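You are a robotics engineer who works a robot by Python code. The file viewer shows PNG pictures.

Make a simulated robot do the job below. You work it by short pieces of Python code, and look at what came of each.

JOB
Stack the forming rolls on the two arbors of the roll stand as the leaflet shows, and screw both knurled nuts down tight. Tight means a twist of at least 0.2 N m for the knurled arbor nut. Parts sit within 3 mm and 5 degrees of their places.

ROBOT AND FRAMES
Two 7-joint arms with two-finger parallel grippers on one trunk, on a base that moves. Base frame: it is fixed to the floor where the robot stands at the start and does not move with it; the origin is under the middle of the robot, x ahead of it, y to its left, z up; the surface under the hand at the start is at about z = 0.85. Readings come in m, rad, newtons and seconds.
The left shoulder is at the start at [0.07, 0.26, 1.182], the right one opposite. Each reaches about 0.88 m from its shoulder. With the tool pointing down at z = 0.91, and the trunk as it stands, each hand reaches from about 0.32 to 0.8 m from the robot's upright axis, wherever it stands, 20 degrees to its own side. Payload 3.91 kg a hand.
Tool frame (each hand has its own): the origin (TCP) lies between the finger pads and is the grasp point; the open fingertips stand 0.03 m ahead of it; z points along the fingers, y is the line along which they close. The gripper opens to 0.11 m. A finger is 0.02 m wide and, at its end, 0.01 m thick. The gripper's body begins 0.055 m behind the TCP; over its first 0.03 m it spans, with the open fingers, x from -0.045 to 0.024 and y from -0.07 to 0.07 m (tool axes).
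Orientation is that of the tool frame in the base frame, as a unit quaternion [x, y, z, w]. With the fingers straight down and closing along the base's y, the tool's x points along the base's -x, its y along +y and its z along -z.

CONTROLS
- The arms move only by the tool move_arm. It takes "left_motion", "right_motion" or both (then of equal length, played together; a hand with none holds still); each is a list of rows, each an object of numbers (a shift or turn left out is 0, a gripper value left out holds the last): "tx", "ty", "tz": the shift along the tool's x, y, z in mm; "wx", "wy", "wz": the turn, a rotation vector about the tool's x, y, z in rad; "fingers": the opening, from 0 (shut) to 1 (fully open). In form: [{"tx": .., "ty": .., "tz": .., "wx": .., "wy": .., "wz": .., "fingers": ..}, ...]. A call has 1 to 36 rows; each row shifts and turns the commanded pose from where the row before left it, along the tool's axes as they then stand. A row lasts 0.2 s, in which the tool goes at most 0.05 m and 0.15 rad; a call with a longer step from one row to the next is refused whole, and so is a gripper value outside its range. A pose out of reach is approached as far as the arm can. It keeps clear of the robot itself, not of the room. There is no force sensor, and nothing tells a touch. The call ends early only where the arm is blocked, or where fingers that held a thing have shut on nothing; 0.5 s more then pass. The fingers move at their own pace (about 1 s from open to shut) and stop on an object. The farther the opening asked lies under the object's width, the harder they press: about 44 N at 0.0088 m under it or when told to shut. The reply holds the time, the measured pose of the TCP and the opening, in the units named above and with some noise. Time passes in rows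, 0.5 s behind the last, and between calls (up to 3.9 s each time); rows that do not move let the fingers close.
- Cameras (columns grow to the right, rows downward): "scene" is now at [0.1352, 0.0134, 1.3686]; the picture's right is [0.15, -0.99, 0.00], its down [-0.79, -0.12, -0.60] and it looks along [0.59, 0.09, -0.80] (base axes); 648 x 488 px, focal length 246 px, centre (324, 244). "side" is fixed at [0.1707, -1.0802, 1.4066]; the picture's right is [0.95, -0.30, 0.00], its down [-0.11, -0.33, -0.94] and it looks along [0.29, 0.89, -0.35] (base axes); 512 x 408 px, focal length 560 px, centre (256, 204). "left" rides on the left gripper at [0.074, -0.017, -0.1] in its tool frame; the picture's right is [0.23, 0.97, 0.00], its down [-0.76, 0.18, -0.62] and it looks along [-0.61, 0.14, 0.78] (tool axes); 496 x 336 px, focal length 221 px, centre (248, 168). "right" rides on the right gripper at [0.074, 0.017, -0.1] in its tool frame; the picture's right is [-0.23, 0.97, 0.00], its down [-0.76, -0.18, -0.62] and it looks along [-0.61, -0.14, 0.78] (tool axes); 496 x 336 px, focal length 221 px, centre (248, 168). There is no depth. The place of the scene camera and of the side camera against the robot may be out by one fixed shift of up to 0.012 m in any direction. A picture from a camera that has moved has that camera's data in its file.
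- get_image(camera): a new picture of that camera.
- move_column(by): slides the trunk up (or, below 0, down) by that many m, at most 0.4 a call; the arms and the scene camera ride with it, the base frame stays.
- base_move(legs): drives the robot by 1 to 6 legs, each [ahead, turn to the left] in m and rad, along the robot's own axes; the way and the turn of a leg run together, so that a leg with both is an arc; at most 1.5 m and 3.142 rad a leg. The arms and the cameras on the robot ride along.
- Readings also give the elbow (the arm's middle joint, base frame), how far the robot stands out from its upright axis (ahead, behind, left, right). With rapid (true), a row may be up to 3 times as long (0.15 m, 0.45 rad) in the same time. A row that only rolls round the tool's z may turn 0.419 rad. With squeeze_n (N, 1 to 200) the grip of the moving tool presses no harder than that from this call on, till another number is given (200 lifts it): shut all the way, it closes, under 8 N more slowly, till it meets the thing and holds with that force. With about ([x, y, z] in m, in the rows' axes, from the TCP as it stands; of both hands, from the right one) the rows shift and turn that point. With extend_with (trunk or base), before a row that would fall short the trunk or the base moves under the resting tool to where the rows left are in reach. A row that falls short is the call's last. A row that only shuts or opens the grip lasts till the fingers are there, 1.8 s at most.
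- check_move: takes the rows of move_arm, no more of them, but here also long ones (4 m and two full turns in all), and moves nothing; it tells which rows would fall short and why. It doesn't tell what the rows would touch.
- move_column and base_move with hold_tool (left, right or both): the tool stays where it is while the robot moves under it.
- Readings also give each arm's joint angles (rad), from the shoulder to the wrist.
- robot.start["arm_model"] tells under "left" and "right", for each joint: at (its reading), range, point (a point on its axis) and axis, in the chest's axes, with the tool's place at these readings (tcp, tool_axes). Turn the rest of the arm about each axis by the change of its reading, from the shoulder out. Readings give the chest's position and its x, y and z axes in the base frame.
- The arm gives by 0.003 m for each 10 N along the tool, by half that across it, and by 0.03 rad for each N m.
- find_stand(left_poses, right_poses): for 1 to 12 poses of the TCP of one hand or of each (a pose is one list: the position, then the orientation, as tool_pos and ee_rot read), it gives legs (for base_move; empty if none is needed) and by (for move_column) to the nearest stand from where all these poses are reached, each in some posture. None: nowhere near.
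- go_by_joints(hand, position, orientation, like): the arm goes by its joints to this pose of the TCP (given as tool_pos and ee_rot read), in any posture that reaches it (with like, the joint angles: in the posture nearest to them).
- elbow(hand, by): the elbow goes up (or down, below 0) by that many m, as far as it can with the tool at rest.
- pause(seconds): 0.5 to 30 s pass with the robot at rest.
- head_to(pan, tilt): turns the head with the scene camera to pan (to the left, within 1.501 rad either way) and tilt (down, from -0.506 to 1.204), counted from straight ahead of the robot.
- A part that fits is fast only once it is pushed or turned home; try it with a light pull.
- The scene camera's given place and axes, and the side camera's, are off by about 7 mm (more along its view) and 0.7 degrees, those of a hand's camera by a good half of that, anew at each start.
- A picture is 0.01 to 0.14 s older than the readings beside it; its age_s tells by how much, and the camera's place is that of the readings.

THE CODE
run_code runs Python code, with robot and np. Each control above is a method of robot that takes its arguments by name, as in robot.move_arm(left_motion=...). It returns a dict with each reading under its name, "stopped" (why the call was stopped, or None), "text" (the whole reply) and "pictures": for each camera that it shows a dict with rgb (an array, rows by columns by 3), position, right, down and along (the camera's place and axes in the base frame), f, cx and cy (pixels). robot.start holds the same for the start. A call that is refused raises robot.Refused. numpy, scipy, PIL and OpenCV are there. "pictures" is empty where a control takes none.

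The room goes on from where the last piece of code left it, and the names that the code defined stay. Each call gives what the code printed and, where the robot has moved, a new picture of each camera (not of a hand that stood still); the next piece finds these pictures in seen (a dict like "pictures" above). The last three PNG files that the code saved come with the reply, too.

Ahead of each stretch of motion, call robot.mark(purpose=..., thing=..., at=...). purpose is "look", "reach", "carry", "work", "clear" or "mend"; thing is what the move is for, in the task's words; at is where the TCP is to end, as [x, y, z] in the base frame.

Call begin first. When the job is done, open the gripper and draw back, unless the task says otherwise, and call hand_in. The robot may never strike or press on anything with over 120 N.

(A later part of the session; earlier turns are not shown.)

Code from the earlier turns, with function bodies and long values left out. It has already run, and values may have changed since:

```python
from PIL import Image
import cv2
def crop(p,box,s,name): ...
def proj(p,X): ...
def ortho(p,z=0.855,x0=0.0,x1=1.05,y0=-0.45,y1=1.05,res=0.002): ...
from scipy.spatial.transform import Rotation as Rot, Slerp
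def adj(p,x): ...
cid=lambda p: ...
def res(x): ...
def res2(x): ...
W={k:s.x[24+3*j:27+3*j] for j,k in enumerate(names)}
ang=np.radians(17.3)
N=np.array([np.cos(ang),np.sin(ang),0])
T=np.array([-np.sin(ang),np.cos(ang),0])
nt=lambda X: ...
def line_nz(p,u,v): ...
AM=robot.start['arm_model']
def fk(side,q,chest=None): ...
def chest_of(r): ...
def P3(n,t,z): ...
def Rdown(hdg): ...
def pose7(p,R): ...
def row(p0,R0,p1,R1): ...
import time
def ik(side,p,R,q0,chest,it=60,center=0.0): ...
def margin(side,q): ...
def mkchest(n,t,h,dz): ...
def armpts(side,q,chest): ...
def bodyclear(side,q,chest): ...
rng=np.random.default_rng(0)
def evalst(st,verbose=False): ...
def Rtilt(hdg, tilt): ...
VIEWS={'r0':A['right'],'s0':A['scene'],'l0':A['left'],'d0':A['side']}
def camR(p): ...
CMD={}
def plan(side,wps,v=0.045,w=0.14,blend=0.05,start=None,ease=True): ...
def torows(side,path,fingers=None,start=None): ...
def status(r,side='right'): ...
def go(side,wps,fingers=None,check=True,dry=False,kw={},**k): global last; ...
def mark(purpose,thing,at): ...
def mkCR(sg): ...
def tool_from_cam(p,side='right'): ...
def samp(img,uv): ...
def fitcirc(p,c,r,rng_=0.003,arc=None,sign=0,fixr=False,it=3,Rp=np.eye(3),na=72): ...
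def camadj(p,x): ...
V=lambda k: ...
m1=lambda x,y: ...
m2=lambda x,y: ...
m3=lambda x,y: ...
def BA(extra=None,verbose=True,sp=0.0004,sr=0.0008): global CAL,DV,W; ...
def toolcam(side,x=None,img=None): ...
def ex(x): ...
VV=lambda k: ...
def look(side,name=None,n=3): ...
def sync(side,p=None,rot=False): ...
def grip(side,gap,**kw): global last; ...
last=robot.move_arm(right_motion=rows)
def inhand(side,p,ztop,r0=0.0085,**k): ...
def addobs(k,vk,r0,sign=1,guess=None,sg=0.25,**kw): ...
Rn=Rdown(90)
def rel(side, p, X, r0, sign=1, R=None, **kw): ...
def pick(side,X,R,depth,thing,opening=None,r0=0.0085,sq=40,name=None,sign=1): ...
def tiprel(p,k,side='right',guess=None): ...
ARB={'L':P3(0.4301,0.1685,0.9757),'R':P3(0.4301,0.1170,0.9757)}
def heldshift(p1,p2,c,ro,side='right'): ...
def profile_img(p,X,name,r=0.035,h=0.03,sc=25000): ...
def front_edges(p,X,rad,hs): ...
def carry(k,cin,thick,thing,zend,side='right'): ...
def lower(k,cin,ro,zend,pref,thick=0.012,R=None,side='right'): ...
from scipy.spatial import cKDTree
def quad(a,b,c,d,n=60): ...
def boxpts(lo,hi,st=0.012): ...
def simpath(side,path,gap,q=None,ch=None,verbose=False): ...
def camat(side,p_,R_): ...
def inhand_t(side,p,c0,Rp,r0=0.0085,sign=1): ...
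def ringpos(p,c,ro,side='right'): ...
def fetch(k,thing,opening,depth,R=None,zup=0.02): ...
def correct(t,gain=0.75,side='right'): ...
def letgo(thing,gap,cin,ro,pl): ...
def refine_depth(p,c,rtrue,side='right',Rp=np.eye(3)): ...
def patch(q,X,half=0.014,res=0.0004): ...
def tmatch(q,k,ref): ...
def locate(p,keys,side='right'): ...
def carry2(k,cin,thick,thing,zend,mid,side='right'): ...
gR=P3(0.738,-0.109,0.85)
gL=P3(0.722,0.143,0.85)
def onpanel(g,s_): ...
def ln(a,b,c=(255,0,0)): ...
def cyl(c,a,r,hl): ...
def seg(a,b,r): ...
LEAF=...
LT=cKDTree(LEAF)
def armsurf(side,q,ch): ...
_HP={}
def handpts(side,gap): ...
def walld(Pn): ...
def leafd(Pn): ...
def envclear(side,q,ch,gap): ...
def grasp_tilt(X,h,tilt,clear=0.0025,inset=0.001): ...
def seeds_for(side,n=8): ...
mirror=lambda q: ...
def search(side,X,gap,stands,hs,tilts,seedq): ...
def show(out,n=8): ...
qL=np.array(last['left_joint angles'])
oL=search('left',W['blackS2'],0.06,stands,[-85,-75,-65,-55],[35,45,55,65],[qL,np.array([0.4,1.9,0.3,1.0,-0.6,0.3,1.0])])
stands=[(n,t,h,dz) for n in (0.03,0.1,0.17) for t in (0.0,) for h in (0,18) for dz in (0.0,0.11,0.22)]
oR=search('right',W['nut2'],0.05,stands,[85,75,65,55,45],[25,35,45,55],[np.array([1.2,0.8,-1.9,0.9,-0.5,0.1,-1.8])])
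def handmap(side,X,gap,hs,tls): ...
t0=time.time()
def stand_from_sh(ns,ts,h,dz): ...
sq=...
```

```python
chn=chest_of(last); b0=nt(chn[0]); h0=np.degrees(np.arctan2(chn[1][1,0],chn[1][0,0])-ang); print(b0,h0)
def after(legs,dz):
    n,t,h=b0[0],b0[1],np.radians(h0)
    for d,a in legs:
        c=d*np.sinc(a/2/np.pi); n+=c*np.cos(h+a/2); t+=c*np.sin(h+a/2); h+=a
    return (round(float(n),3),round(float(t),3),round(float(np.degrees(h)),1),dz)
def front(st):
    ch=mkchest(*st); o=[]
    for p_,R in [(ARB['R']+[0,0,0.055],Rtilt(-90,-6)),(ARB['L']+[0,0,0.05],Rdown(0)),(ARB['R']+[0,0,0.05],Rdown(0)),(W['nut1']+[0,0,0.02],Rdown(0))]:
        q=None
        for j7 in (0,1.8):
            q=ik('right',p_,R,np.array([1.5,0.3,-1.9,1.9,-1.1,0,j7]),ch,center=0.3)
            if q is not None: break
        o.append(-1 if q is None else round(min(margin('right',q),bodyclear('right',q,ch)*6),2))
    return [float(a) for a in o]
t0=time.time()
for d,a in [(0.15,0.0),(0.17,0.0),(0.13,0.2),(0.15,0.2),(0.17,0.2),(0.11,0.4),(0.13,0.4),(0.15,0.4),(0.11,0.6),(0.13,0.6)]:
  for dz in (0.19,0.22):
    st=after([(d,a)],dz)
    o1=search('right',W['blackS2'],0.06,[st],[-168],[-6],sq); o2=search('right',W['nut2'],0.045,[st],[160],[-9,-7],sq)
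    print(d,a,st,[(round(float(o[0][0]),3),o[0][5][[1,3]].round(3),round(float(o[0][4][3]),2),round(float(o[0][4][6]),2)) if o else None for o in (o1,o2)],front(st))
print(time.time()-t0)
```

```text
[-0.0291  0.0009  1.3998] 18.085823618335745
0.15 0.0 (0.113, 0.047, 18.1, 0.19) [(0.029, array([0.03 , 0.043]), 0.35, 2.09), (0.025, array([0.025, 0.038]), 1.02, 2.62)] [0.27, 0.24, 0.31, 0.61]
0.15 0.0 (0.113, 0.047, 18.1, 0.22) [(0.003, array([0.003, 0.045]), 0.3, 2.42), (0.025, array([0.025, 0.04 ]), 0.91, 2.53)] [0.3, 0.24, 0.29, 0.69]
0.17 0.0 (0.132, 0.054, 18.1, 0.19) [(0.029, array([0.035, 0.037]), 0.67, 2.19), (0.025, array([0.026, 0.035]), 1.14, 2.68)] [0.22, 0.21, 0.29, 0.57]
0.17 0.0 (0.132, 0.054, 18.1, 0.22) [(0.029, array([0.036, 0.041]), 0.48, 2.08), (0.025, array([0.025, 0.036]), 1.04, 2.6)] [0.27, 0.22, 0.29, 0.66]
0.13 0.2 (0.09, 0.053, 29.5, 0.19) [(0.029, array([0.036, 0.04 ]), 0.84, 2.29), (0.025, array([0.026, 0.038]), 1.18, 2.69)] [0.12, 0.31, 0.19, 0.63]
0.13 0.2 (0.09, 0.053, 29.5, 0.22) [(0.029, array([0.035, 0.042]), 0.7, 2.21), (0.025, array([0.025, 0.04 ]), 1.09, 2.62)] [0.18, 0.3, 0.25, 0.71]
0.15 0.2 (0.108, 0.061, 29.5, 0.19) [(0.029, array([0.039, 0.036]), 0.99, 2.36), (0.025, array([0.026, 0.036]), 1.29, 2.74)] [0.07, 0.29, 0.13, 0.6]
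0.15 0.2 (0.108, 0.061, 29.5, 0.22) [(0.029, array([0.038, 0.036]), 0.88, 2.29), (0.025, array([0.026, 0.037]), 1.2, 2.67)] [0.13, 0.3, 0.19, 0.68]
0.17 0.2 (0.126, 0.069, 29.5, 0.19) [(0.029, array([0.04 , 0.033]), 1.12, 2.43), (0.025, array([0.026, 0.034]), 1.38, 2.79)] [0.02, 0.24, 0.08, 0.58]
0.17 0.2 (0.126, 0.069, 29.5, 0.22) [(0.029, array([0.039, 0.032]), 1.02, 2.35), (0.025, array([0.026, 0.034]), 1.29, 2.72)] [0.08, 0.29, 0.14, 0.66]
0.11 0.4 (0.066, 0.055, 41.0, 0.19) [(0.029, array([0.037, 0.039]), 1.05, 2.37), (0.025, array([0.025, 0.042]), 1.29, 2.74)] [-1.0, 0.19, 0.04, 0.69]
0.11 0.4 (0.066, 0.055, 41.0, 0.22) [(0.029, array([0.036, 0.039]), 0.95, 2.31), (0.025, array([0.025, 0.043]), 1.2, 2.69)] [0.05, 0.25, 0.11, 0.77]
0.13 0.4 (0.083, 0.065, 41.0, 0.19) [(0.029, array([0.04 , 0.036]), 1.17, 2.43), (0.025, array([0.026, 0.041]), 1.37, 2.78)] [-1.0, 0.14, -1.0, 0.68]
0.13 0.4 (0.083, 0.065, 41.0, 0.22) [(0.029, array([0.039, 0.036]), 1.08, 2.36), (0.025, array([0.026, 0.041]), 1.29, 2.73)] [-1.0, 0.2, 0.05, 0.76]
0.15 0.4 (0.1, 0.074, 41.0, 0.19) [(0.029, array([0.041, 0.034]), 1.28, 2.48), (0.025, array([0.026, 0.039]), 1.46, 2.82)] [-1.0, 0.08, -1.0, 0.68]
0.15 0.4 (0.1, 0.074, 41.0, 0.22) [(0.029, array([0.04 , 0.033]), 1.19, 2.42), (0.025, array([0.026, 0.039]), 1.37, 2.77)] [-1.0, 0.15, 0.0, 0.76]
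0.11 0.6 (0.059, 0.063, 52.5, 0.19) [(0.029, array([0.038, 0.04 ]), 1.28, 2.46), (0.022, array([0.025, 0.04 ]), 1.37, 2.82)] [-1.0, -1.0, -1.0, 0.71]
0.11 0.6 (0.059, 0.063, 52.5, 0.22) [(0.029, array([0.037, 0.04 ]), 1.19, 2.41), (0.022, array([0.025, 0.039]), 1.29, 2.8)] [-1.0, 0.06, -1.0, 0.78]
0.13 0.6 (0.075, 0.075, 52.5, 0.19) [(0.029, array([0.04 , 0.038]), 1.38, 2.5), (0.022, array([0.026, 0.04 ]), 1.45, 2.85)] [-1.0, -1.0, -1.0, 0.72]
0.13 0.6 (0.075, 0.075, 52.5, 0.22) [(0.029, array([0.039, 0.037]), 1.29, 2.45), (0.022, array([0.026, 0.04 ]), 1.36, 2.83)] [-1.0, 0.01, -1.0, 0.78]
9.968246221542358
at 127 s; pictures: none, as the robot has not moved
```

```python
def nullcurve(side,q0,ch,step=0.12,nmax=25):
    p_,R,_,_=fk(side,q0,ch); lim=np.array(AM[side]['range']); res_={0:np.array(q0)}
    for sg in (1,-1):
        q=np.array(q0); prev=None
        for i in range(1,nmax):
            tcp,Rt,Ps,Ax=fk(side,q,ch); J=np.r_[np.cross(Ax,tcp-Ps).T,Ax.T]; v=np.linalg.svd(J)[2][-1]
            v=v*(np.sign(v[2])*sg if prev is None else np.sign(v@prev)); prev=v
            q2=q+step*v
            if (q2<lim[:,0]).any() or (q2>lim[:,1]).any(): break
            q=ik(side,p_,R,q2,ch)
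            if q is None: break
            res_[sg*i]=q
    return [(k,res_[k]) for k in sorted(res_)]
for q0 in ([1.37,0.87,-2.13,1.2,-0.85,0.12,-1.89],[1.42,0.55,-2.19,2.05,-0.99,-0.42,-1.41],[1.13,0.65,-1.97,0.56,-0.48,0.13,-1.07]):
    for k,q in nullcurve('right',q0,chn,0.25,5): print(k,q.round(2),nt(fk('right',q,chn)[2][3]).round(3))
    print()
st=after([(0.17,0.07)],0.22); ch2=mkchest(*st); print(st,front(st))
for X,h,tl,gp in ((W['blackS2'],-168,-6,0.06),(W['nut2'],160,-8,0.045)):
    o=search('right',X,gp,[st],[h],[tl],sq)
    for k,q in nullcurve('right',o[0][4],ch2,0.2,9): print(k,q.round(2),nt(fk('right',q,ch2)[2][3]).round(3),envclear('right',q,ch2,gp)[:4].round(3))
    print()
```

```text
-2 [ 1.51  0.8  -2.49  1.25 -0.62  0.22 -1.71] [ 0.46  -0.383  1.359]
-1 [ 1.45  0.84 -2.31  1.23 -0.74  0.18 -1.8 ] [ 0.453 -0.395  1.345]
0 [ 1.37  0.87 -2.13  1.2  -0.85  0.12 -1.89] [ 0.445 -0.404  1.331]
1 [ 1.29  0.89 -1.94  1.17 -0.95  0.06 -1.97] [ 0.438 -0.411  1.316]
2 [ 1.2   0.91 -1.76  1.15 -1.04 -0.01 -2.04] [ 0.431 -0.416  1.301]
3 [ 1.11  0.91 -1.57  1.12 -1.12 -0.09 -2.12] [ 0.424 -0.419  1.286]
4 [ 1.03  0.9  -1.38  1.09 -1.2  -0.17 -2.18] [ 0.417 -0.42   1.271]

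-2 [ 1.59  0.4  -2.51  2.06 -0.7  -0.38 -1.34] [ 0.497 -0.238  1.381]
-1 [ 1.51  0.48 -2.36  2.06 -0.85 -0.4  -1.38] [ 0.493 -0.266  1.357]
0 [ 1.42  0.55 -2.19  2.05 -0.99 -0.42 -1.41] [ 0.486 -0.29   1.332]
1 [ 1.32  0.6  -2.02  2.04 -1.13 -0.45 -1.44] [ 0.476 -0.309  1.305]
2 [ 1.21  0.64 -1.84  2.03 -1.26 -0.47 -1.46] [ 0.464 -0.323  1.279]
3 [ 1.1   0.65 -1.67  2.02 -1.39 -0.5  -1.48] [ 0.451 -0.333  1.252]

-3 [ 1.24  0.61 -2.49  0.64 -0.22  0.22 -0.64] [ 0.462 -0.324  1.272]
-2 [ 1.21  0.63 -2.32  0.62 -0.31  0.2  -0.78] [ 0.458 -0.328  1.267]
-1 [ 1.17  0.64 -2.15  0.59 -0.4   0.17 -0.93] [ 0.454 -0.332  1.26 ]
0 [ 1.13  0.65 -1.97  0.56 -0.48  0.13 -1.07] [ 0.451 -0.333  1.253]
1 [ 1.09  0.65 -1.79  0.52 -0.55  0.08 -1.21] [ 0.448 -0.333  1.246]
2 [ 1.05  0.65 -1.61  0.48 -0.61  0.03 -1.36] [ 0.445 -0.332  1.24 ]
3 [ 1.02  0.64 -1.43  0.44 -0.65 -0.04 -1.5 ] [ 0.443 -0.33   1.234]
4 [ 0.98  0.63 -1.25  0.41 -0.68 -0.11 -1.65] [ 0.441 -0.329  1.229]

(0.13, 0.059, 22.1, 0.22) [0.21, 0.28, 0.27, 0.65]
-6 [ 1.38  0.13 -2.47  0.93 -0.64  0.23  2.8 ] [ 0.643 -0.046  1.307] [0.032 0.02  0.029 0.054]
-5 [ 1.35  0.16 -2.34  0.9  -0.73  0.17  2.7 ] [ 0.643 -0.053  1.298] [0.032 0.021 0.029 0.051]
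-4 [ 1.31  0.18 -2.21  0.87 -0.82  0.12  2.61] [ 0.642 -0.06   1.288] [0.032 0.024 0.029 0.049]
-3 [ 1.27  0.2  -2.08  0.83 -0.89  0.05  2.51] [ 0.64  -0.066  1.278] [0.032 0.026 0.029 0.047]
-2 [ 1.24  0.21 -1.94  0.8  -0.96 -0.03  2.42] [ 0.637 -0.071  1.268] [0.032 0.03  0.029 0.045]
-1 [ 1.2   0.22 -1.81  0.77 -1.01 -0.11  2.32] [ 0.634 -0.075  1.258] [0.032 0.034 0.029 0.043]
0 [ 1.16  0.23 -1.67  0.74 -1.06 -0.2   2.24] [ 0.631 -0.078  1.248] [0.032 0.038 0.029 0.037]
1 [ 1.12  0.23 -1.53  0.71 -1.1  -0.29  2.15] [ 0.627 -0.081  1.239] [0.032 0.038 0.029 0.033]
2 [ 1.08  0.23 -1.39  0.69 -1.13 -0.39  2.07] [ 0.623 -0.083  1.23 ] [0.032 0.035 0.029 0.03 ]
3 [ 1.04  0.23 -1.24  0.67 -1.15 -0.5   1.98] [ 0.618 -0.086  1.22 ] [0.032 0.03  0.029 0.028]
4 [ 1.    0.23 -1.1   0.67 -1.16 -0.61  1.9 ] [ 0.614 -0.088  1.211] [0.032 0.023 0.029 0.028]
5 [ 0.96  0.22 -0.96  0.66 -1.16 -0.72  1.82] [ 0.608 -0.09   1.201] [0.032 0.015 0.029 0.03 ]
6 [ 0.92  0.21 -0.82  0.67 -1.15 -0.82  1.73] [ 0.602 -0.092  1.191] [0.032 0.007 0.029 0.033]
7 [ 0.88  0.2  -0.69  0.69 -1.13 -0.93  1.64] [ 0.594 -0.093  1.181] [0.032 0.004 0.029 0.037]
8 [ 0.83  0.18 -0.56  0.71 -1.1  -1.04  1.55] [ 0.586 -0.094  1.17 ] [0.032 0.003 0.029 0.044]

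-5 [ 1.34  0.61 -2.2   1.22 -0.77 -0.08  2.99] [ 0.655 -0.222  1.31 ] [0.036 0.021 0.023 0.046]
-4 [ 1.28  0.64 -2.05  1.2  -0.85 -0.13  2.92] [ 0.649 -0.232  1.297] [0.036 0.024 0.023 0.044]
-3 [ 1.22  0.66 -1.9   1.18 -0.92 -0.19  2.85] [ 0.643 -0.24   1.284] [0.036 0.026 0.023 0.041]
-2 [ 1.15  0.68 -1.75  1.16 -0.98 -0.25  2.78] [ 0.637 -0.247  1.27 ] [0.036 0.029 0.023 0.037]
-1 [ 1.09  0.69 -1.6   1.14 -1.04 -0.32  2.71] [ 0.63  -0.252  1.256] [0.036 0.029 0.023 0.034]
0 [ 1.02  0.69 -1.45  1.12 -1.1  -0.39  2.64] [ 0.622 -0.255  1.243] [0.036 0.028 0.023 0.032]
1 [ 0.96  0.68 -1.3   1.11 -1.15 -0.47  2.57] [ 0.615 -0.257  1.229] [0.036 0.028 0.023 0.03 ]
2 [ 0.89  0.67 -1.15  1.09 -1.19 -0.55  2.51] [ 0.607 -0.257  1.215] [0.036 0.021 0.023 0.03 ]
3 [ 0.83  0.65 -1.    1.07 -1.23 -0.63  2.44] [ 0.599 -0.256  1.202] [0.036 0.015 0.023 0.03 ]
4 [ 0.78  0.63 -0.85  1.06 -1.26 -0.72  2.37] [ 0.591 -0.254  1.188] [0.036 0.009 0.023 0.032]
5 [ 0.73  0.6  -0.7   1.04 -1.29 -0.81  2.3 ] [ 0.582 -0.25   1.175] [0.036 0.001 0.023 0.034]
6 [ 0.68  0.56 -0.56  1.03 -1.31 -0.91  2.23] [ 0.573 -0.244  1.162] [0.036 0.004 0.023 0.037]
7 [ 0.64  0.52 -0.42  1.03 -1.32 -1.    2.15] [ 0.565 -0.237  1.15 ] [0.036 0.003 0.023 0.042]
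8 [ 0.6   0.48 -0.28  1.03 -1.33 -1.1   2.06] [ 0.556 -0.229  1.138] [0.036 0.004 0.023 0.048]
at 127 s; pictures: none, as the robot has not moved
```

```python
def pose_of(v): return P3(v[0],v[1],v[2]),Rtilt(v[3],v[4])
def optlevel(z,h,v0,gap,ch,q0,tfix=None):
    from scipy.optimize import minimize
    st_={'q':q0}
    def f(x):
        v=[x[0]/100,x[1]/100,z,h,x[2]*5]; p_,R=pose_of(v); q=ik('right',p_,R,q0,ch,it=30)
        if q is None: return 1
        c=envclear('right',q,ch,gap)[:4]; st_['q']=q; st_['c']=c
        return 0.003*np.log(np.exp(-c/0.003).sum())+0.00015*(x[1]-tfix*100)**2+0.0006*x[2]**2
    so=minimize(f,[v0[0]*100,v0[1]*100,v0[4]/5],method='Nelder-Mead',options=dict(xatol=0.05,fatol=1e-4,initial_simplex=np.array([v0[0]*100,v0[1]*100,v0[4]/5])+np.r_[np.zeros((1,3)),np.eye(3)*0.8]))
    f(so.x); return [so.x[0]/100,so.x[1]/100,z,h,so.x[2]*5],st_.get('c'),st_['q']
t0=time.time()
for z in (1.17,1.08,1.02,0.99,0.96,0.93,0.91):
    for h in (-90,-110,-130,-150,-168):
        q0=np.array([1.4,0.3,-1.95,1.0,-1.05,0.05,2.42+np.radians(-168-h)])
        v,c,q=optlevel(z,h,[0.785,0.09,z,h,0],0.06,ch2,q0,0.09); print(np.round(v,3),None if c is None else c.round(3),q.round(2))
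    print()
print(time.time()-t0)
```

```text
[  0.764   0.095   1.17  -90.      0.408] [0.045 0.08  0.045 0.062] [ 1.74  0.36 -1.78  1.34 -1.47  0.18  1.36]
[   0.761    0.101    1.17  -110.      -5.152] [0.042 0.08  0.043 0.072] [ 1.72  0.43 -1.74  1.44 -1.4   0.13  1.76]
[   0.763    0.098    1.17  -130.     -12.076] [0.05  0.08  0.051 0.089] [ 1.71  0.5  -1.72  1.59 -1.32  0.    2.17]
[   0.767    0.1      1.17  -150.     -15.661] [0.064 0.08  0.065 0.097] [ 1.72  0.49 -1.74  1.64 -1.32 -0.11  2.58]
[   0.767    0.095    1.17  -168.     -16.397] [0.075 0.08  0.076 0.102] [ 1.74  0.45 -1.76  1.64 -1.38 -0.14  2.93]

[  0.776   0.099   1.08  -90.      3.086] [0.032 0.08  0.033 0.047] [ 1.59  0.28 -1.86  1.16 -1.37  0.11  1.27]
[   0.771    0.095    1.08  -110.       2.347] [0.027 0.08  0.029 0.049] [ 1.59  0.31 -1.85  1.2  -1.37  0.11  1.63]
[   0.773    0.098    1.08  -130.       0.089] [0.029 0.08  0.03  0.051] [ 1.58  0.33 -1.83  1.23 -1.33  0.1   1.99]
[   0.774    0.096    1.08  -150.      -0.732] [0.039 0.08  0.039 0.052] [ 1.58  0.35 -1.83  1.25 -1.32  0.08  2.34]
[   0.773    0.101    1.08  -168.      -2.357] [0.051 0.08  0.052 0.059] [ 1.58  0.35 -1.82  1.27 -1.32  0.05  2.69]

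[  0.78    0.099   1.02  -90.     -1.823] [0.029 0.059 0.029 0.042] [ 1.48  0.32 -1.87  1.13 -1.21  0.07  1.22]
[   0.784    0.103    1.02  -110.      -3.53 ] [0.019 0.06  0.02  0.043] [ 1.48  0.33 -1.87  1.14 -1.18  0.05  1.58]
[   0.796    0.098    1.02  -130.      -4.905] [0.01  0.067 0.011 0.036] [ 1.48  0.34 -1.87  1.14 -1.15  0.03  1.91]
[   0.783    0.098    1.02  -150.      -0.025] [0.005 0.061 0.03  0.039] [ 1.49  0.29 -1.89  1.09 -1.23  0.08  2.26]
[   0.78     0.098    1.02  -168.       1.433] [0.008 0.062 0.04  0.037] [ 1.49  0.28 -1.89  1.07 -1.24  0.11  2.56]

[  0.781   0.093   0.99  -90.     -0.943] [0.027 0.056 0.028 0.04 ] [ 1.44  0.3  -1.9   1.07 -1.17  0.07  1.19]
[   0.782    0.094    0.99  -110.      -0.697] [0.019 0.056 0.02  0.04 ] [ 1.44  0.29 -1.91  1.06 -1.17  0.07  1.54]
[   0.794    0.095    0.99  -130.      -1.838] [0.01  0.066 0.01  0.031] [ 1.44  0.28 -1.91  1.02 -1.15  0.08  1.86]
[   0.786    0.088    0.99  -150.       4.085] [0.005 0.068 0.019 0.022] [ 1.44  0.23 -1.95  0.9  -1.23  0.18  2.16]
[   0.781    0.098    0.99  -168.       0.769] [0.004 0.058 0.04  0.037] [ 1.44  0.26 -1.92  1.01 -1.19  0.1   2.54]

[  0.774   0.095   0.96  -90.     -2.18 ] [0.035 0.04  0.035 0.047] [ 1.38  0.3  -1.91  1.05 -1.11  0.04  1.18]
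[   0.781    0.102    0.96  -110.      -7.843] [0.023 0.038 0.024 0.049] [ 1.37  0.35 -1.88  1.12 -1.02 -0.01  1.53]
[   0.796    0.091    0.96  -130.      -6.839] [0.012 0.046 0.013 0.039] [ 1.38  0.34 -1.9   1.08 -1.02 -0.01  1.86]
[   0.787    0.093    0.96  -150.      -1.189] [0.005 0.049 0.027 0.037] [ 1.39  0.26 -1.93  0.98 -1.11  0.06  2.2 ]
[   0.813    0.097    0.96  -168.      -5.997] [0.016 0.058 0.017 0.027] [ 1.39  0.25 -1.95  0.92 -1.06  0.02  2.49]

[  0.776   0.088   0.93  -90.      0.931] [0.04  0.033 0.033 0.045] [ 1.34  0.24 -1.96  0.93 -1.1   0.06  1.14]
[   0.773    0.098    0.93  -110.      -0.106] [0.029 0.031 0.028 0.047] [ 1.33  0.22 -1.95  0.92 -1.09  0.06  1.49]
[   0.787    0.099    0.93  -130.      -4.126] [0.019 0.035 0.02  0.043] [ 1.33  0.26 -1.93  0.95 -1.02  0.03  1.83]
[   0.797    0.089    0.93  -150.      -3.195] [0.018 0.045 0.019 0.032] [ 1.33  0.25 -1.96  0.89 -1.03  0.06  2.15]
[   0.804    0.102    0.93  -168.      -4.58 ] [0.024 0.046 0.024 0.031] [ 1.33  0.2  -1.97  0.83 -1.03  0.05  2.46]

[  0.776   0.083   0.91  -90.      0.132] [0.04  0.033 0.033 0.044] [ 1.3   0.24 -1.97  0.89 -1.05  0.07  1.11]
[   0.771    0.096    0.91  -110.       1.782] [0.032 0.031 0.029 0.047] [ 1.3   0.17 -1.98  0.82 -1.08  0.09  1.46]
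[   0.78     0.095    0.91  -130.      -2.351] [0.024 0.033 0.025 0.045] [ 1.3   0.23 -1.96  0.89 -1.02  0.05  1.81]
[   0.791    0.094    0.91  -150.      -2.226] [0.024 0.042 0.024 0.035] [ 1.3   0.2  -1.98  0.81 -1.02  0.08  2.13]
[   0.797    0.095    0.91  -168.      -3.52 ] [0.029 0.043 0.03  0.034] [ 1.3   0.19 -1.98  0.79 -1.01  0.07  2.44]

13.24502182006836
at 127 s; pictures: none, as the robot has not moved
```

```python
wps=[(P3(0.4302,0.168,1.03),Rn,0.025),(P3(0.45,0.05,1.185),Rdown(-10))]
q_=simpath('right',plan('right',wps),0.06); print(q_.round(2))
mark('clear','second large black forming roll',wps[-1][0])
go('right',wps)
def drive(legs):
    global last
    c0,R0=chest_of(last); r=robot.base_move(legs=legs); last=r; c1,R1=chest_of(r); print(r['text'])
    a=np.arctan2(R1[1,0],R1[0,0])-np.arctan2(R0[1,0],R0[0,0]); Rz=Rot.from_euler('z',a).as_matrix()
    for s_ in CMD: CMD[s_]=[Rz@(CMD[s_][0]-c0)+np.r_[c1[:2],c0[2]],Rz@CMD[s_][1]]
    return r
th='second small black forming roll'
mark('reach',th,W['blackS2']+[0,0,0.022])
r=drive([[0.17,0.07]])
p=look('right','r33'); sync('right',p); print(nt(chest_of(last)[0]))
```

```text
min clear hand-leaf, arm-leaf, hand-wall, arm-wall, hand-table, arm-table [0.08  0.08  0.317 0.33  0.114 0.259]
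[ 1.95  0.24 -1.95  1.93 -1.18  0.25  0.59]
stopped None | nt [0.4493 0.0533 1.1867] cmd [0.45  0.05  1.185] gap 0.0701 q [ 1.91  0.25 -1.89  1.92 -1.24  0.23  0.59] chestz 1.4021
time_s: 133.2
left_tool_pos: [0.2284, 0.7167, 1.3903]
left_ee_rot: [-0.334, 0.942, 0.0, 0.0]
left_finger_gap: 0.1099
left_joint angles: [-0.45, 2.552, 0.468, 1.733, -1.159, 0.794, 2.372]
left_elbow: [-0.0008, 0.5973, 1.6815]
right_tool_pos: [0.5346, 0.3153, 1.1858]
right_ee_rot: [0.996, 0.094, -0.001, -0.002]
right_finger_gap: 0.0701
right_joint angles: [1.911, 0.248, -1.887, 1.925, -1.237, 0.229, 0.586]
right_elbow: [0.6404, 0.1053, 1.5134]
trunk travel left (down, up): [-0.911, 0.029]
robot x, y, heading: [0.1042, 0.0926, 0.68]
stands out: [0.555, 0.284, 0.541, 0.39]
chest position: [0.1068, 0.095, 1.4016]
chest axes: [[0.7764, 0.6302, -0.0022], [-0.6303, 0.7764, -0.0003], [0.0015, 0.0016, 1.0]]
head pan, tilt: [0.154, 0.929]
sync: at [0.6005 0.1412 1.1862] err mm [-4.8  2.6  1.2] rot [ 0.0031 -0.0006  0.0018]
[0.1302 0.0589 1.4016]
at 133 s; pictures: scene, right, left, side
```

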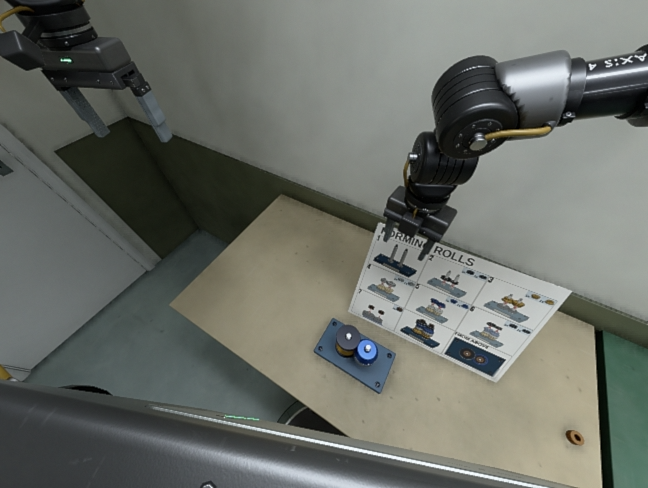

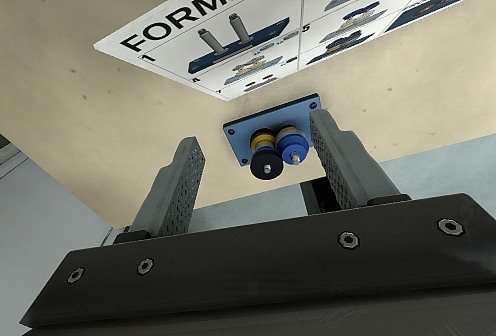

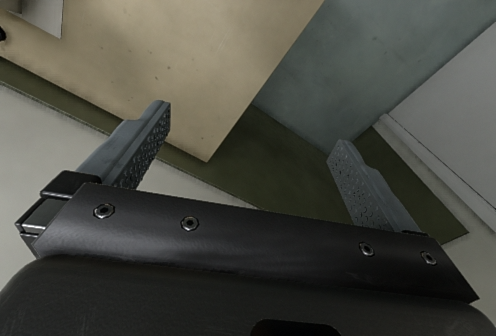

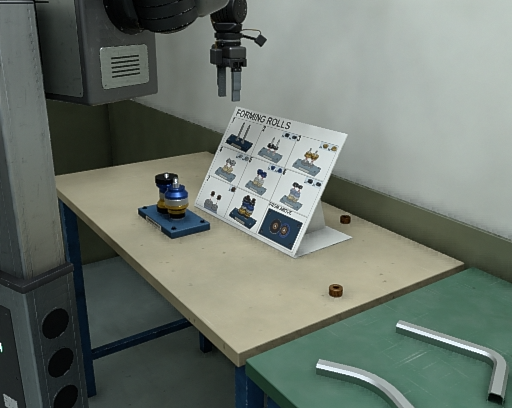

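```python
t,R=locate(VIEWS['r33'],['arbL','arbR','boltNL'])
q=VV('r33'); print(proj(q,np.array([W['leafTL'],W['leafBL'],W['leafTL']*0.8+0.2*W['leafTR']])))
def Rroll(h,tl,rl): return Rot.from_rotvec(-T*np.radians(rl)).as_matrix()@Rtilt(h,tl)
print(nt(Rroll(-90,0,8)[:,2]))
over=[(P3(0.68,0.11,1.18),Rroll(-75,0,6)),(P3(0.762,0.09,1.17),Rroll(-90,0,7),0.03),(P3(0.777,0.085,1.10),Rroll(-90,0,2),0.025)]
down=[(P3(0.778,0.085,1.05),Rdown(-90),0.025),(P3(0.777,0.088,0.96),Rdown(-90),0.025)]
gB,RB=grasp_tilt(W['blackS2'],-160,-5,clear=0.0035); print(nt(gB))
turn=[(P3(0.777,0.09,0.93),Rtilt(-105,-1),0.02),(P3(0.782,0.092,0.91),Rtilt(-130,-3),0.02),(gB+[0,0,0.02],RB,0.02),(gB,RB,0.015)]
q_=simpath('right',plan('right',over+down+turn),0.06,verbose=True)
go('right',over+down+turn,dry=True)
```

```text
arbL [1.3 1.7 0. ] 11.8 0.36 False
   arbR [1.1 1.7 0. ] 10.8 0.25 True
   boltNL [-0.7  2.5  0. ] 0.93
located [0.6    0.1396 1.1864] minus cmd [-0.5 -1.6  0.2] rot [ 0.0025 -0.0004  0.0018] cost 2.5
[[ 92.1528  40.5583]
 [226.7924  98.0856]
 [204.2836 -26.4035]]
[ 0.1392 -0.     -0.9903]
[0.794  0.0901 0.8842]
0 [0.603 0.14  1.186] [ 1.93  0.24 -1.91  1.93 -1.21  0.23  0.63] [0.078 0.08  0.167 0.161 0.306 0.451]
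1 [0.61  0.138 1.185] [ 1.94  0.25 -1.93  1.93 -1.2   0.23  0.72] [0.07  0.08  0.163 0.161 0.305 0.45 ]
2 [0.619 0.134 1.185] [ 1.94  0.26 -1.95  1.92 -1.19  0.22  0.83] [0.059 0.08  0.159 0.16  0.304 0.449]
3 [0.628 0.13  1.184] [ 1.95  0.28 -1.96  1.91 -1.19  0.21  0.95] [0.051 0.08  0.157 0.16  0.303 0.448]
4 [0.637 0.127 1.183] [ 1.95  0.29 -1.97  1.9  -1.19  0.2   1.06] [0.046 0.08  0.157 0.159 0.301 0.446]
5 [0.647 0.123 1.183] [ 1.95  0.3  -1.98  1.89 -1.19  0.19  1.18] [0.043 0.08  0.158 0.158 0.3   0.445]
6 [0.656 0.119 1.182] [ 1.95  0.31 -1.99  1.87 -1.19  0.18  1.29] [0.042 0.08  0.152 0.158 0.299 0.444]
7 [0.665 0.116 1.181] [ 1.94  0.31 -2.    1.85 -1.2   0.17  1.41] [0.042 0.08  0.143 0.157 0.298 0.443]
8 [0.676 0.112 1.18 ] [ 1.94  0.32 -2.01  1.83 -1.2   0.16  1.51] [0.044 0.08  0.134 0.157 0.296 0.441]
9 [0.694 0.107 1.178] [ 1.93  0.33 -2.02  1.78 -1.21  0.16  1.57] [0.038 0.08  0.117 0.152 0.294 0.439]
10 [0.721 0.1   1.175] [ 1.92  0.35 -2.04  1.69 -1.2   0.17  1.57] [0.029 0.08  0.092 0.129 0.291 0.435]
11 [0.747 0.094 1.169] [ 1.9   0.35 -2.05  1.6  -1.2   0.18  1.55] [0.032 0.08  0.067 0.103 0.285 0.429]
12 [0.763 0.089 1.155] [ 1.86  0.35 -2.06  1.51 -1.19  0.19  1.52] [0.038 0.08  0.051 0.085 0.271 0.415]
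13 [0.77  0.087 1.132] [ 1.81  0.35 -2.06  1.45 -1.18  0.19  1.48] [0.038 0.08  0.043 0.073 0.249 0.394]
14 [0.775 0.086 1.107] [ 1.75  0.34 -2.06  1.38 -1.17  0.2   1.43] [0.039 0.08  0.037 0.062 0.226 0.371]
15 [0.777 0.085 1.083] [ 1.69  0.33 -2.06  1.32 -1.16  0.2   1.39] [0.031 0.08  0.033 0.054 0.202 0.347]
16 [0.778 0.085 1.058] [ 1.64  0.32 -2.05  1.27 -1.15  0.18  1.35] [0.023 0.079 0.032 0.049 0.177 0.322]
17 [0.778 0.086 1.033] [ 1.58  0.31 -2.04  1.21 -1.13  0.16  1.32] [0.023 0.063 0.031 0.047 0.153 0.298]
18 [0.778 0.086 1.008] [ 1.52  0.3  -2.02  1.16 -1.12  0.14  1.28] [0.025 0.052 0.031 0.046 0.128 0.273]
19 [0.777 0.087 0.983] [ 1.47  0.28 -2.01  1.1  -1.11  0.12  1.25] [0.026 0.052 0.032 0.045 0.103 0.248]
20 [0.777 0.088 0.961] [ 1.41  0.27 -1.98  1.03 -1.1   0.09  1.25] [0.036 0.044 0.031 0.045 0.081 0.226]
21 [0.777 0.089 0.943] [ 1.36  0.26 -1.94  0.97 -1.09  0.06  1.3 ] [0.041 0.037 0.028 0.044 0.063 0.207]
22 [0.778 0.09  0.93 ] [ 1.32  0.25 -1.89  0.93 -1.1   0.03  1.39] [0.036 0.033 0.025 0.044 0.05  0.195]
23 [0.779 0.091 0.922] [ 1.29  0.25 -1.84  0.9  -1.1  -0.01  1.49] [0.032 0.033 0.023 0.041 0.042 0.186]
24 [0.781 0.091 0.916] [ 1.26  0.25 -1.79  0.87 -1.11 -0.05  1.59] [0.028 0.032 0.023 0.039 0.035 0.179]
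25 [0.783 0.092 0.911] [ 1.23  0.25 -1.74  0.84 -1.11 -0.09  1.69] [0.025 0.031 0.023 0.037 0.03  0.174]
26 [0.785 0.091 0.908] [ 1.21  0.25 -1.69  0.82 -1.12 -0.13  1.79] [0.023 0.032 0.024 0.035 0.028 0.171]
27 [0.789 0.091 0.907] [ 1.19  0.25 -1.64  0.81 -1.13 -0.18  1.9 ] [0.022 0.034 0.026 0.032 0.026 0.169]
28 [0.792 0.09  0.905] [ 1.18  0.25 -1.59  0.78 -1.14 -0.22  1.99] [0.024 0.035 0.03  0.03  0.024 0.166]
29 [0.794 0.09  0.897] [ 1.16  0.23 -1.56  0.74 -1.13 -0.24  2.03] [0.029 0.036 0.029 0.029 0.017 0.159]
30 [0.794 0.09  0.888] [ 1.14  0.22 -1.55  0.69 -1.11 -0.25  2.01] [0.033 0.039 0.026 0.029 0.008 0.15 ]
31 [0.794 0.09  0.884] [ 1.13  0.21 -1.53  0.67 -1.11 -0.26  1.99] [0.035 0.04  0.025 0.029 0.003 0.146]
min clear hand-leaf, arm-leaf, hand-wall, arm-wall, hand-table, arm-table [0.022 0.031 0.023 0.029 0.003 0.146]
32 every row is in reach
at 133 s; pictures: scene, side
```

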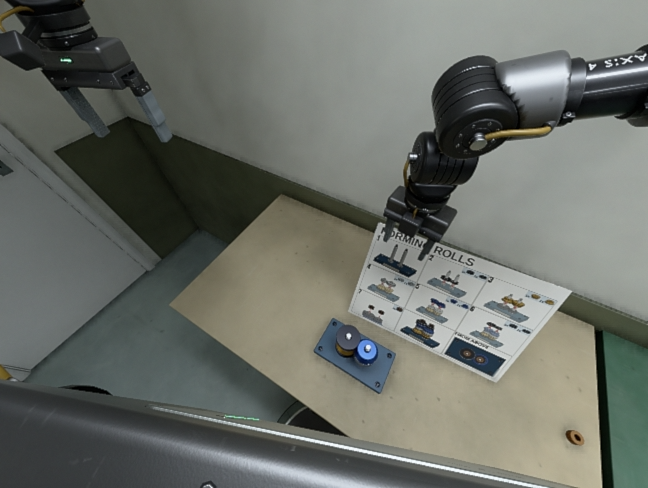

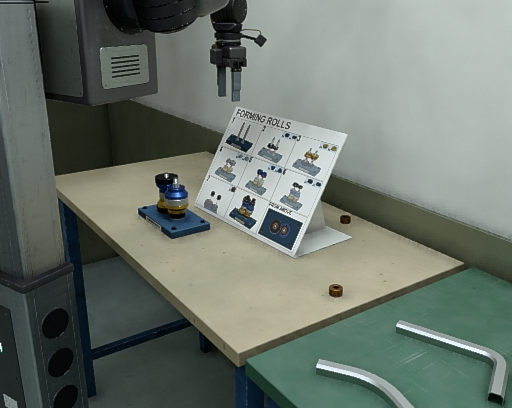

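```python
go('right',over,fingers=0.06)
p=look('right','r34',4); t,R=tool_from_cam(p); print(nt(t-CMD['right'][0])*1000)
print(envclear('right',np.array(last['right_joint angles']),chest_of(last),0.06))
q=VV('r34'); im=cv2.resize(p['rgb'],None,fx=3,fy=3,interpolation=cv2.INTER_CUBIC)
def ln2(q,im,a,b,c=(255,0,0),s_=3):
    X=np.array([a+(b-a)*k for k in np.linspace(0,1,21)]); X=X[(X-q['position'])@q['along']>0.02]
    for w_ in proj(q,X) if len(X) else []: cv2.circle(im,tuple(int(x) for x in np.clip(w_*s_,-5000,5000)),3,c,-1)
ln2(q,im,W['leafTL'],W['leafTR']); ln2(q,im,gL,onpanel(gL,.8),(0,255,0)); ln2(q,im,P3(0.861,-0.1,0.935),P3(0.861,0.4,0.935),(0,0,255)); ln2(q,im,P3(0.873,-0.1,0.935),P3(0.873,0.4,0.935),(0,0,255)); ln2(q,im,W['blackS2'],W['blackS2'])
Image.fromarray(im).save('a.png')
```

```text
stopped None | nt [0.778  0.0827 1.0984] cmd [0.777 0.085 1.1  ] gap 0.06 q [ 1.74  0.34 -2.09  1.35 -1.13  0.23  1.41] chestz 1.4016
[ 0.3692 -1.8165 -0.2159]
[0.0413 0.08   0.0334 0.0558 0.2176 0.3627]
at 137 s; pictures: scene, right, side, a.png
```

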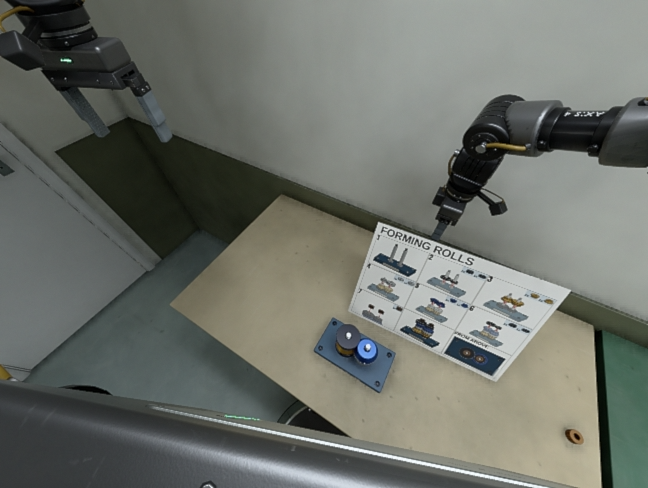

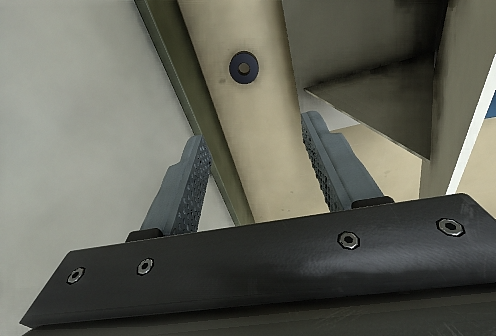

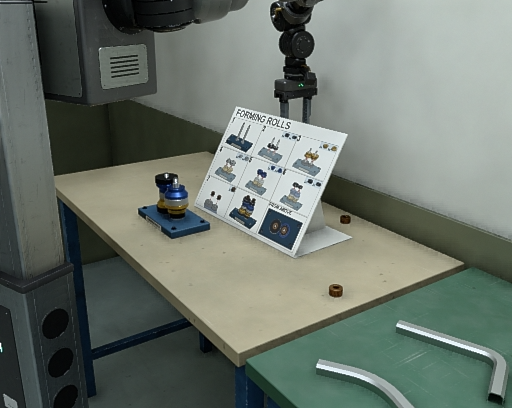

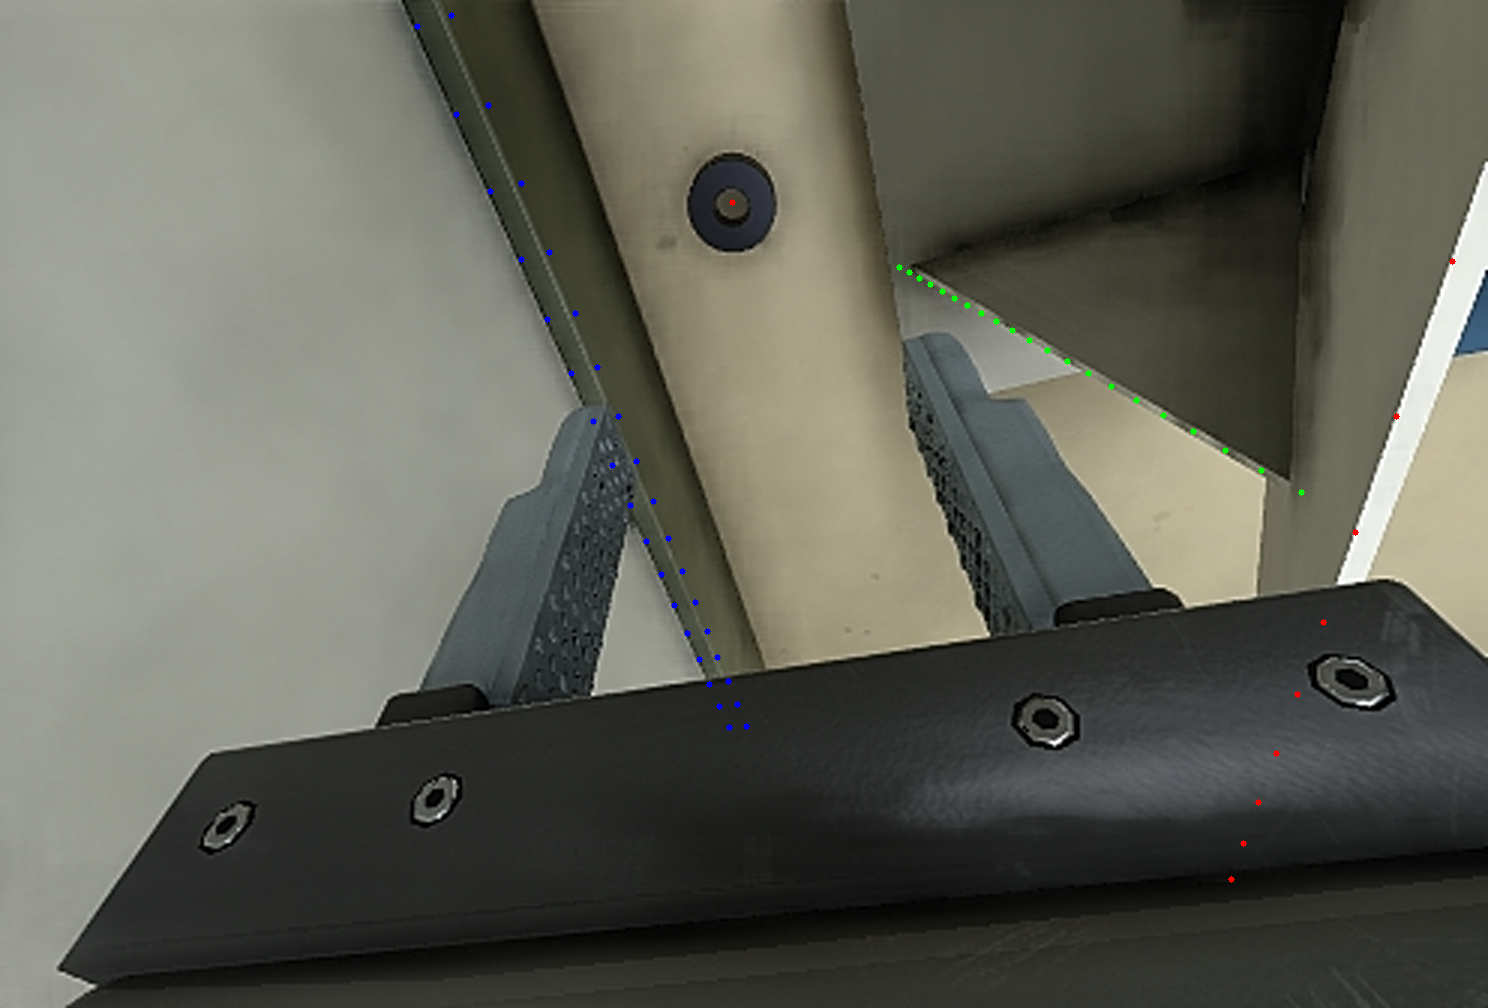

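```python
def worst(side,path,gap,lo=-2.3,hi=-1.5):
    q=np.array(last[side+'_joint angles']); ch=chest_of(last); o=[]
    for p_,R_ in path:
        q=ik(side,p_,R_,q,ch); o.append(np.min([envclear(side,qq,ch,gap) for k,qq in nullcurve(side,q,ch,0.3,6) if lo<qq[2]<hi or k==0],0))
    print('worst over elbow',np.min(o,0).round(3),np.argmin(o,0)); return np.min(o,0)
w_=worst('right',plan('right',down+turn),0.06)
assert w_[:4].min()>0.012
go('right',down+turn[:3])
p=look('right','r35',4); print(envclear('right',np.array(last['right_joint angles']),chest_of(last),0.06))
X,c,r_,e=rel('right',p,W['blackS2'],0.0085,rng_=0.004); print(nt(X),nt(c),r_,e)
print(fitcirc(VV('r35'),c,0.0205,arc=[(-90,90)])[:3])
```

```text
worst over elbow [0.022 0.024 0.023 0.026 0.003 0.146] [13 17 10  8 17 17]
stopped None | nt [0.7932 0.0893 0.9026] cmd [0.794  0.0901 0.9042] gap 0.06 q [ 1.24  0.23 -1.82  0.8  -1.04 -0.06  2.22] chestz 1.4003
[0.0262 0.0367 0.0327 0.0396 0.0215 0.1639]
[0.7971 0.0933 0.863 ] [0.7971 0.091  0.8618] 0.00847620020263936 0.2702316251743352
(array([0.7343, 0.3239, 0.8618]), np.float64(0.020714971698627727), 0.10978525455942155)
at 141 s; pictures: scene, right, side
```

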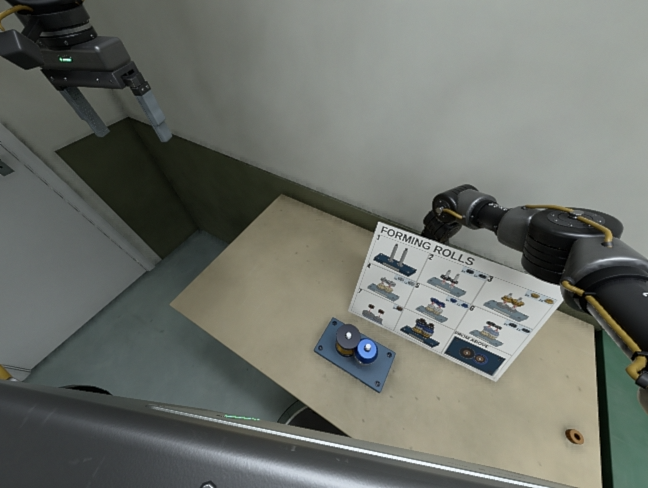

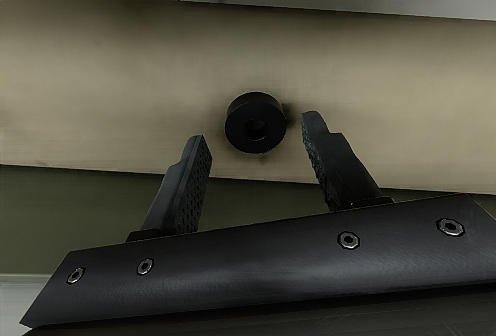

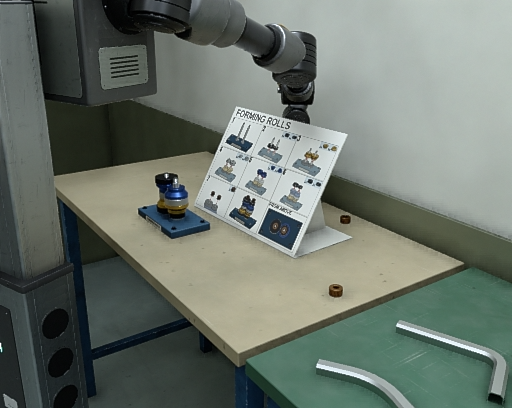

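```python
CMD['right'][0]=CMD['right'][0]-(X-c); W['blackS2']=c
gB,RB=grasp_tilt(W['blackS2'],-160,-5,clear=0.0035); c0=RB.T@(W['blackS2']-gB); Rp=RB.T
go('right',[(gB,RB,0.015)])
p=look('right','r36'); print('err',nt(tool_from_cam(p)[0]-gB)*1000)
c,r_,e,_=fitcirc(toolcam('right',img=p['rgb']),c0,0.0205,arc=[(-90,90)],Rp=Rp,rng_=0.004); print(c0,c,r_,e)
if np.linalg.norm(c-c0)<0.004 and e<0.3:
    grip('right',0.0,squeeze_n=40)
    p=look('right','r37'); print(fitcirc(toolcam('right',img=p['rgb']),c0,0.0205,arc=[(-60,60)],Rp=Rp,fixr=True)[:3])
crop(p,(160,60,360,220),4,'a.png')
```

```text
stopped None | nt [0.7941 0.0918 0.8852] cmd [0.795  0.0903 0.8842] gap 0.06 q [ 1.21  0.18 -1.84  0.7  -1.01 -0.03  2.17] chestz 1.4003
err [ 0.4387  0.5046 -0.1114]
[-0.0003 -0.      0.0226] [-0.0002 -0.0002  0.0225] 0.020543415790139657 0.13942109869806776
stopped None | nt [0.7942 0.0921 0.8849] cmd [0.795  0.0903 0.8842] gap 0.0405 q [ 1.21  0.18 -1.84  0.7  -1.01 -0.03  2.17] chestz 1.4003
(array([-0.0006,  0.    ,  0.0226]), 0.0205, 0.1239524590376153)
at 143 s; pictures: scene, right, side, a.png
```

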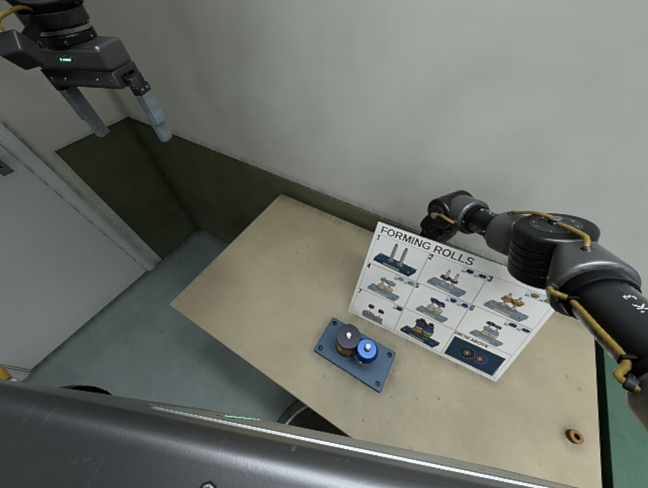

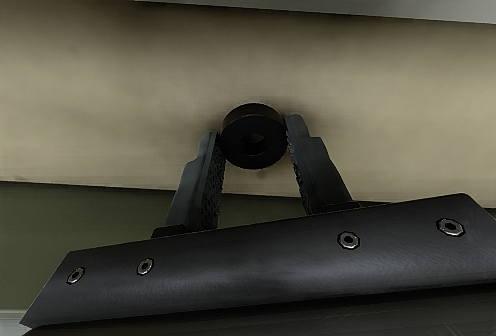

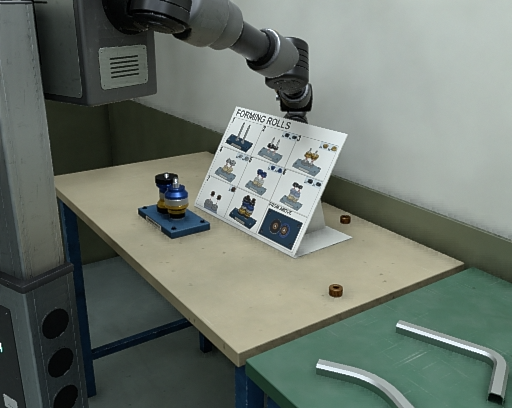

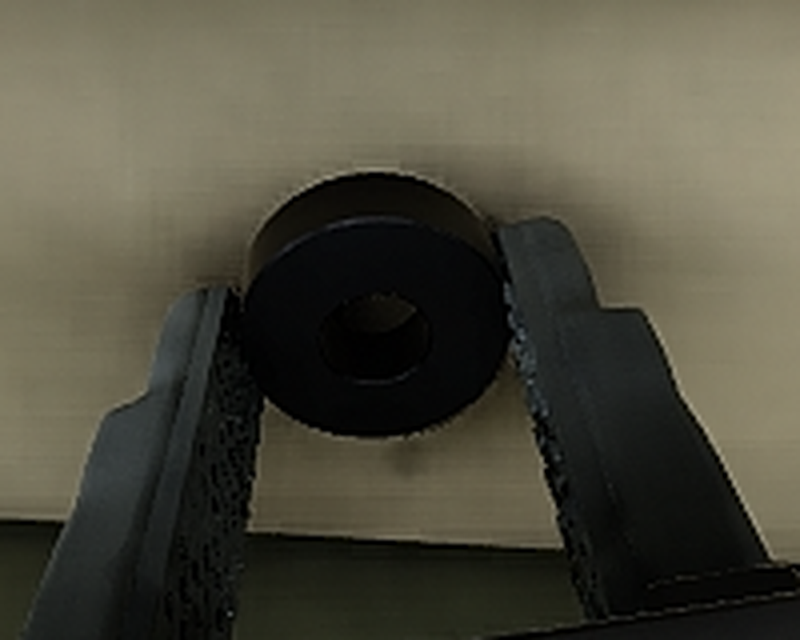

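```python
cin=np.array([-0.0006,0,0.0226]); Rm=Rtilt(-90,-5); tgt=ARB['R']-Rm@cin; tz=tgt[2]+0.012
outp=[(gB+[0,0,0.016],RB,0.015),(P3(0.782,0.092,0.908),Rtilt(-130,-3),0.02),(P3(0.777,0.09,0.93),Rtilt(-105,-1),0.02),(P3(0.777,0.088,0.96),Rdown(-90),0.025),(P3(0.779,0.085,1.05),Rdown(-90),0.03),(P3(0.778,0.085,1.10),Rroll(-90,0,2),0.03),(P3(0.764,0.088,1.18),Rroll(-90,0,7),0.035),(P3(0.66,0.095,1.185),Rroll(-90,-1,6)),(P3(0.46,0.115,1.06),Rm),(np.r_[tgt[:2],tz+0.018],Rm,0.03),(np.r_[tgt[:2],tz+0.008],Rm,0.01)]
w_=worst('right',plan('right',outp),0.041); assert w_[:4].min()>0.015
mark('carry',th,np.r_[tgt[:2],0.9875])
go('right',outp)
p=look('right','r38',4); cin,r_,e=inhand_t('right',p,cin,Rp); print(cin,r_,e); refine_depth(p,cin,0.02035,Rp=Rp)
REF={'boltNL':'r11','boltFR':'r2','boltNR':'r2'}
_tm=tmatch
tmatch=lambda q,k,ref:_tm(q,k,REF[k])
t,R=locate(p,['arbL','boltFR'])
crop(p,(180,0,330,225),4.5,'a.png')
```

```text
worst over elbow [0.023 0.028 0.023 0.025 0.008 0.15 ] [11  0  6 10  0  0]
stopped None | nt [0.4287 0.1177 1.0184] cmd [0.4301 0.1144 1.0178] gap 0.0403 q [ 1.52  0.   -2.06  2.26 -1.16 -0.43  2.58] chestz 1.4013
[-0.0008  0.0001  0.0226] 0.00757305979881925 0.36282538519105156
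outer [-0.0005 -0.0002  0.0226] 0.020533022709304658 0.33701771249545 -> [-0.      0.0001  0.0216]
   arbL [ 0.5 -3.1  0. ] 10.6 0.38 False
   boltFR [1.1 3.6 0. ] 0.94
located [0.4273 0.1142 1.0178] minus cmd [-2.8 -0.2  0. ] rot [ 0.002  -0.0049  0.0056] cost 2.9
at 149 s; pictures: scene, right, side, a.png
```

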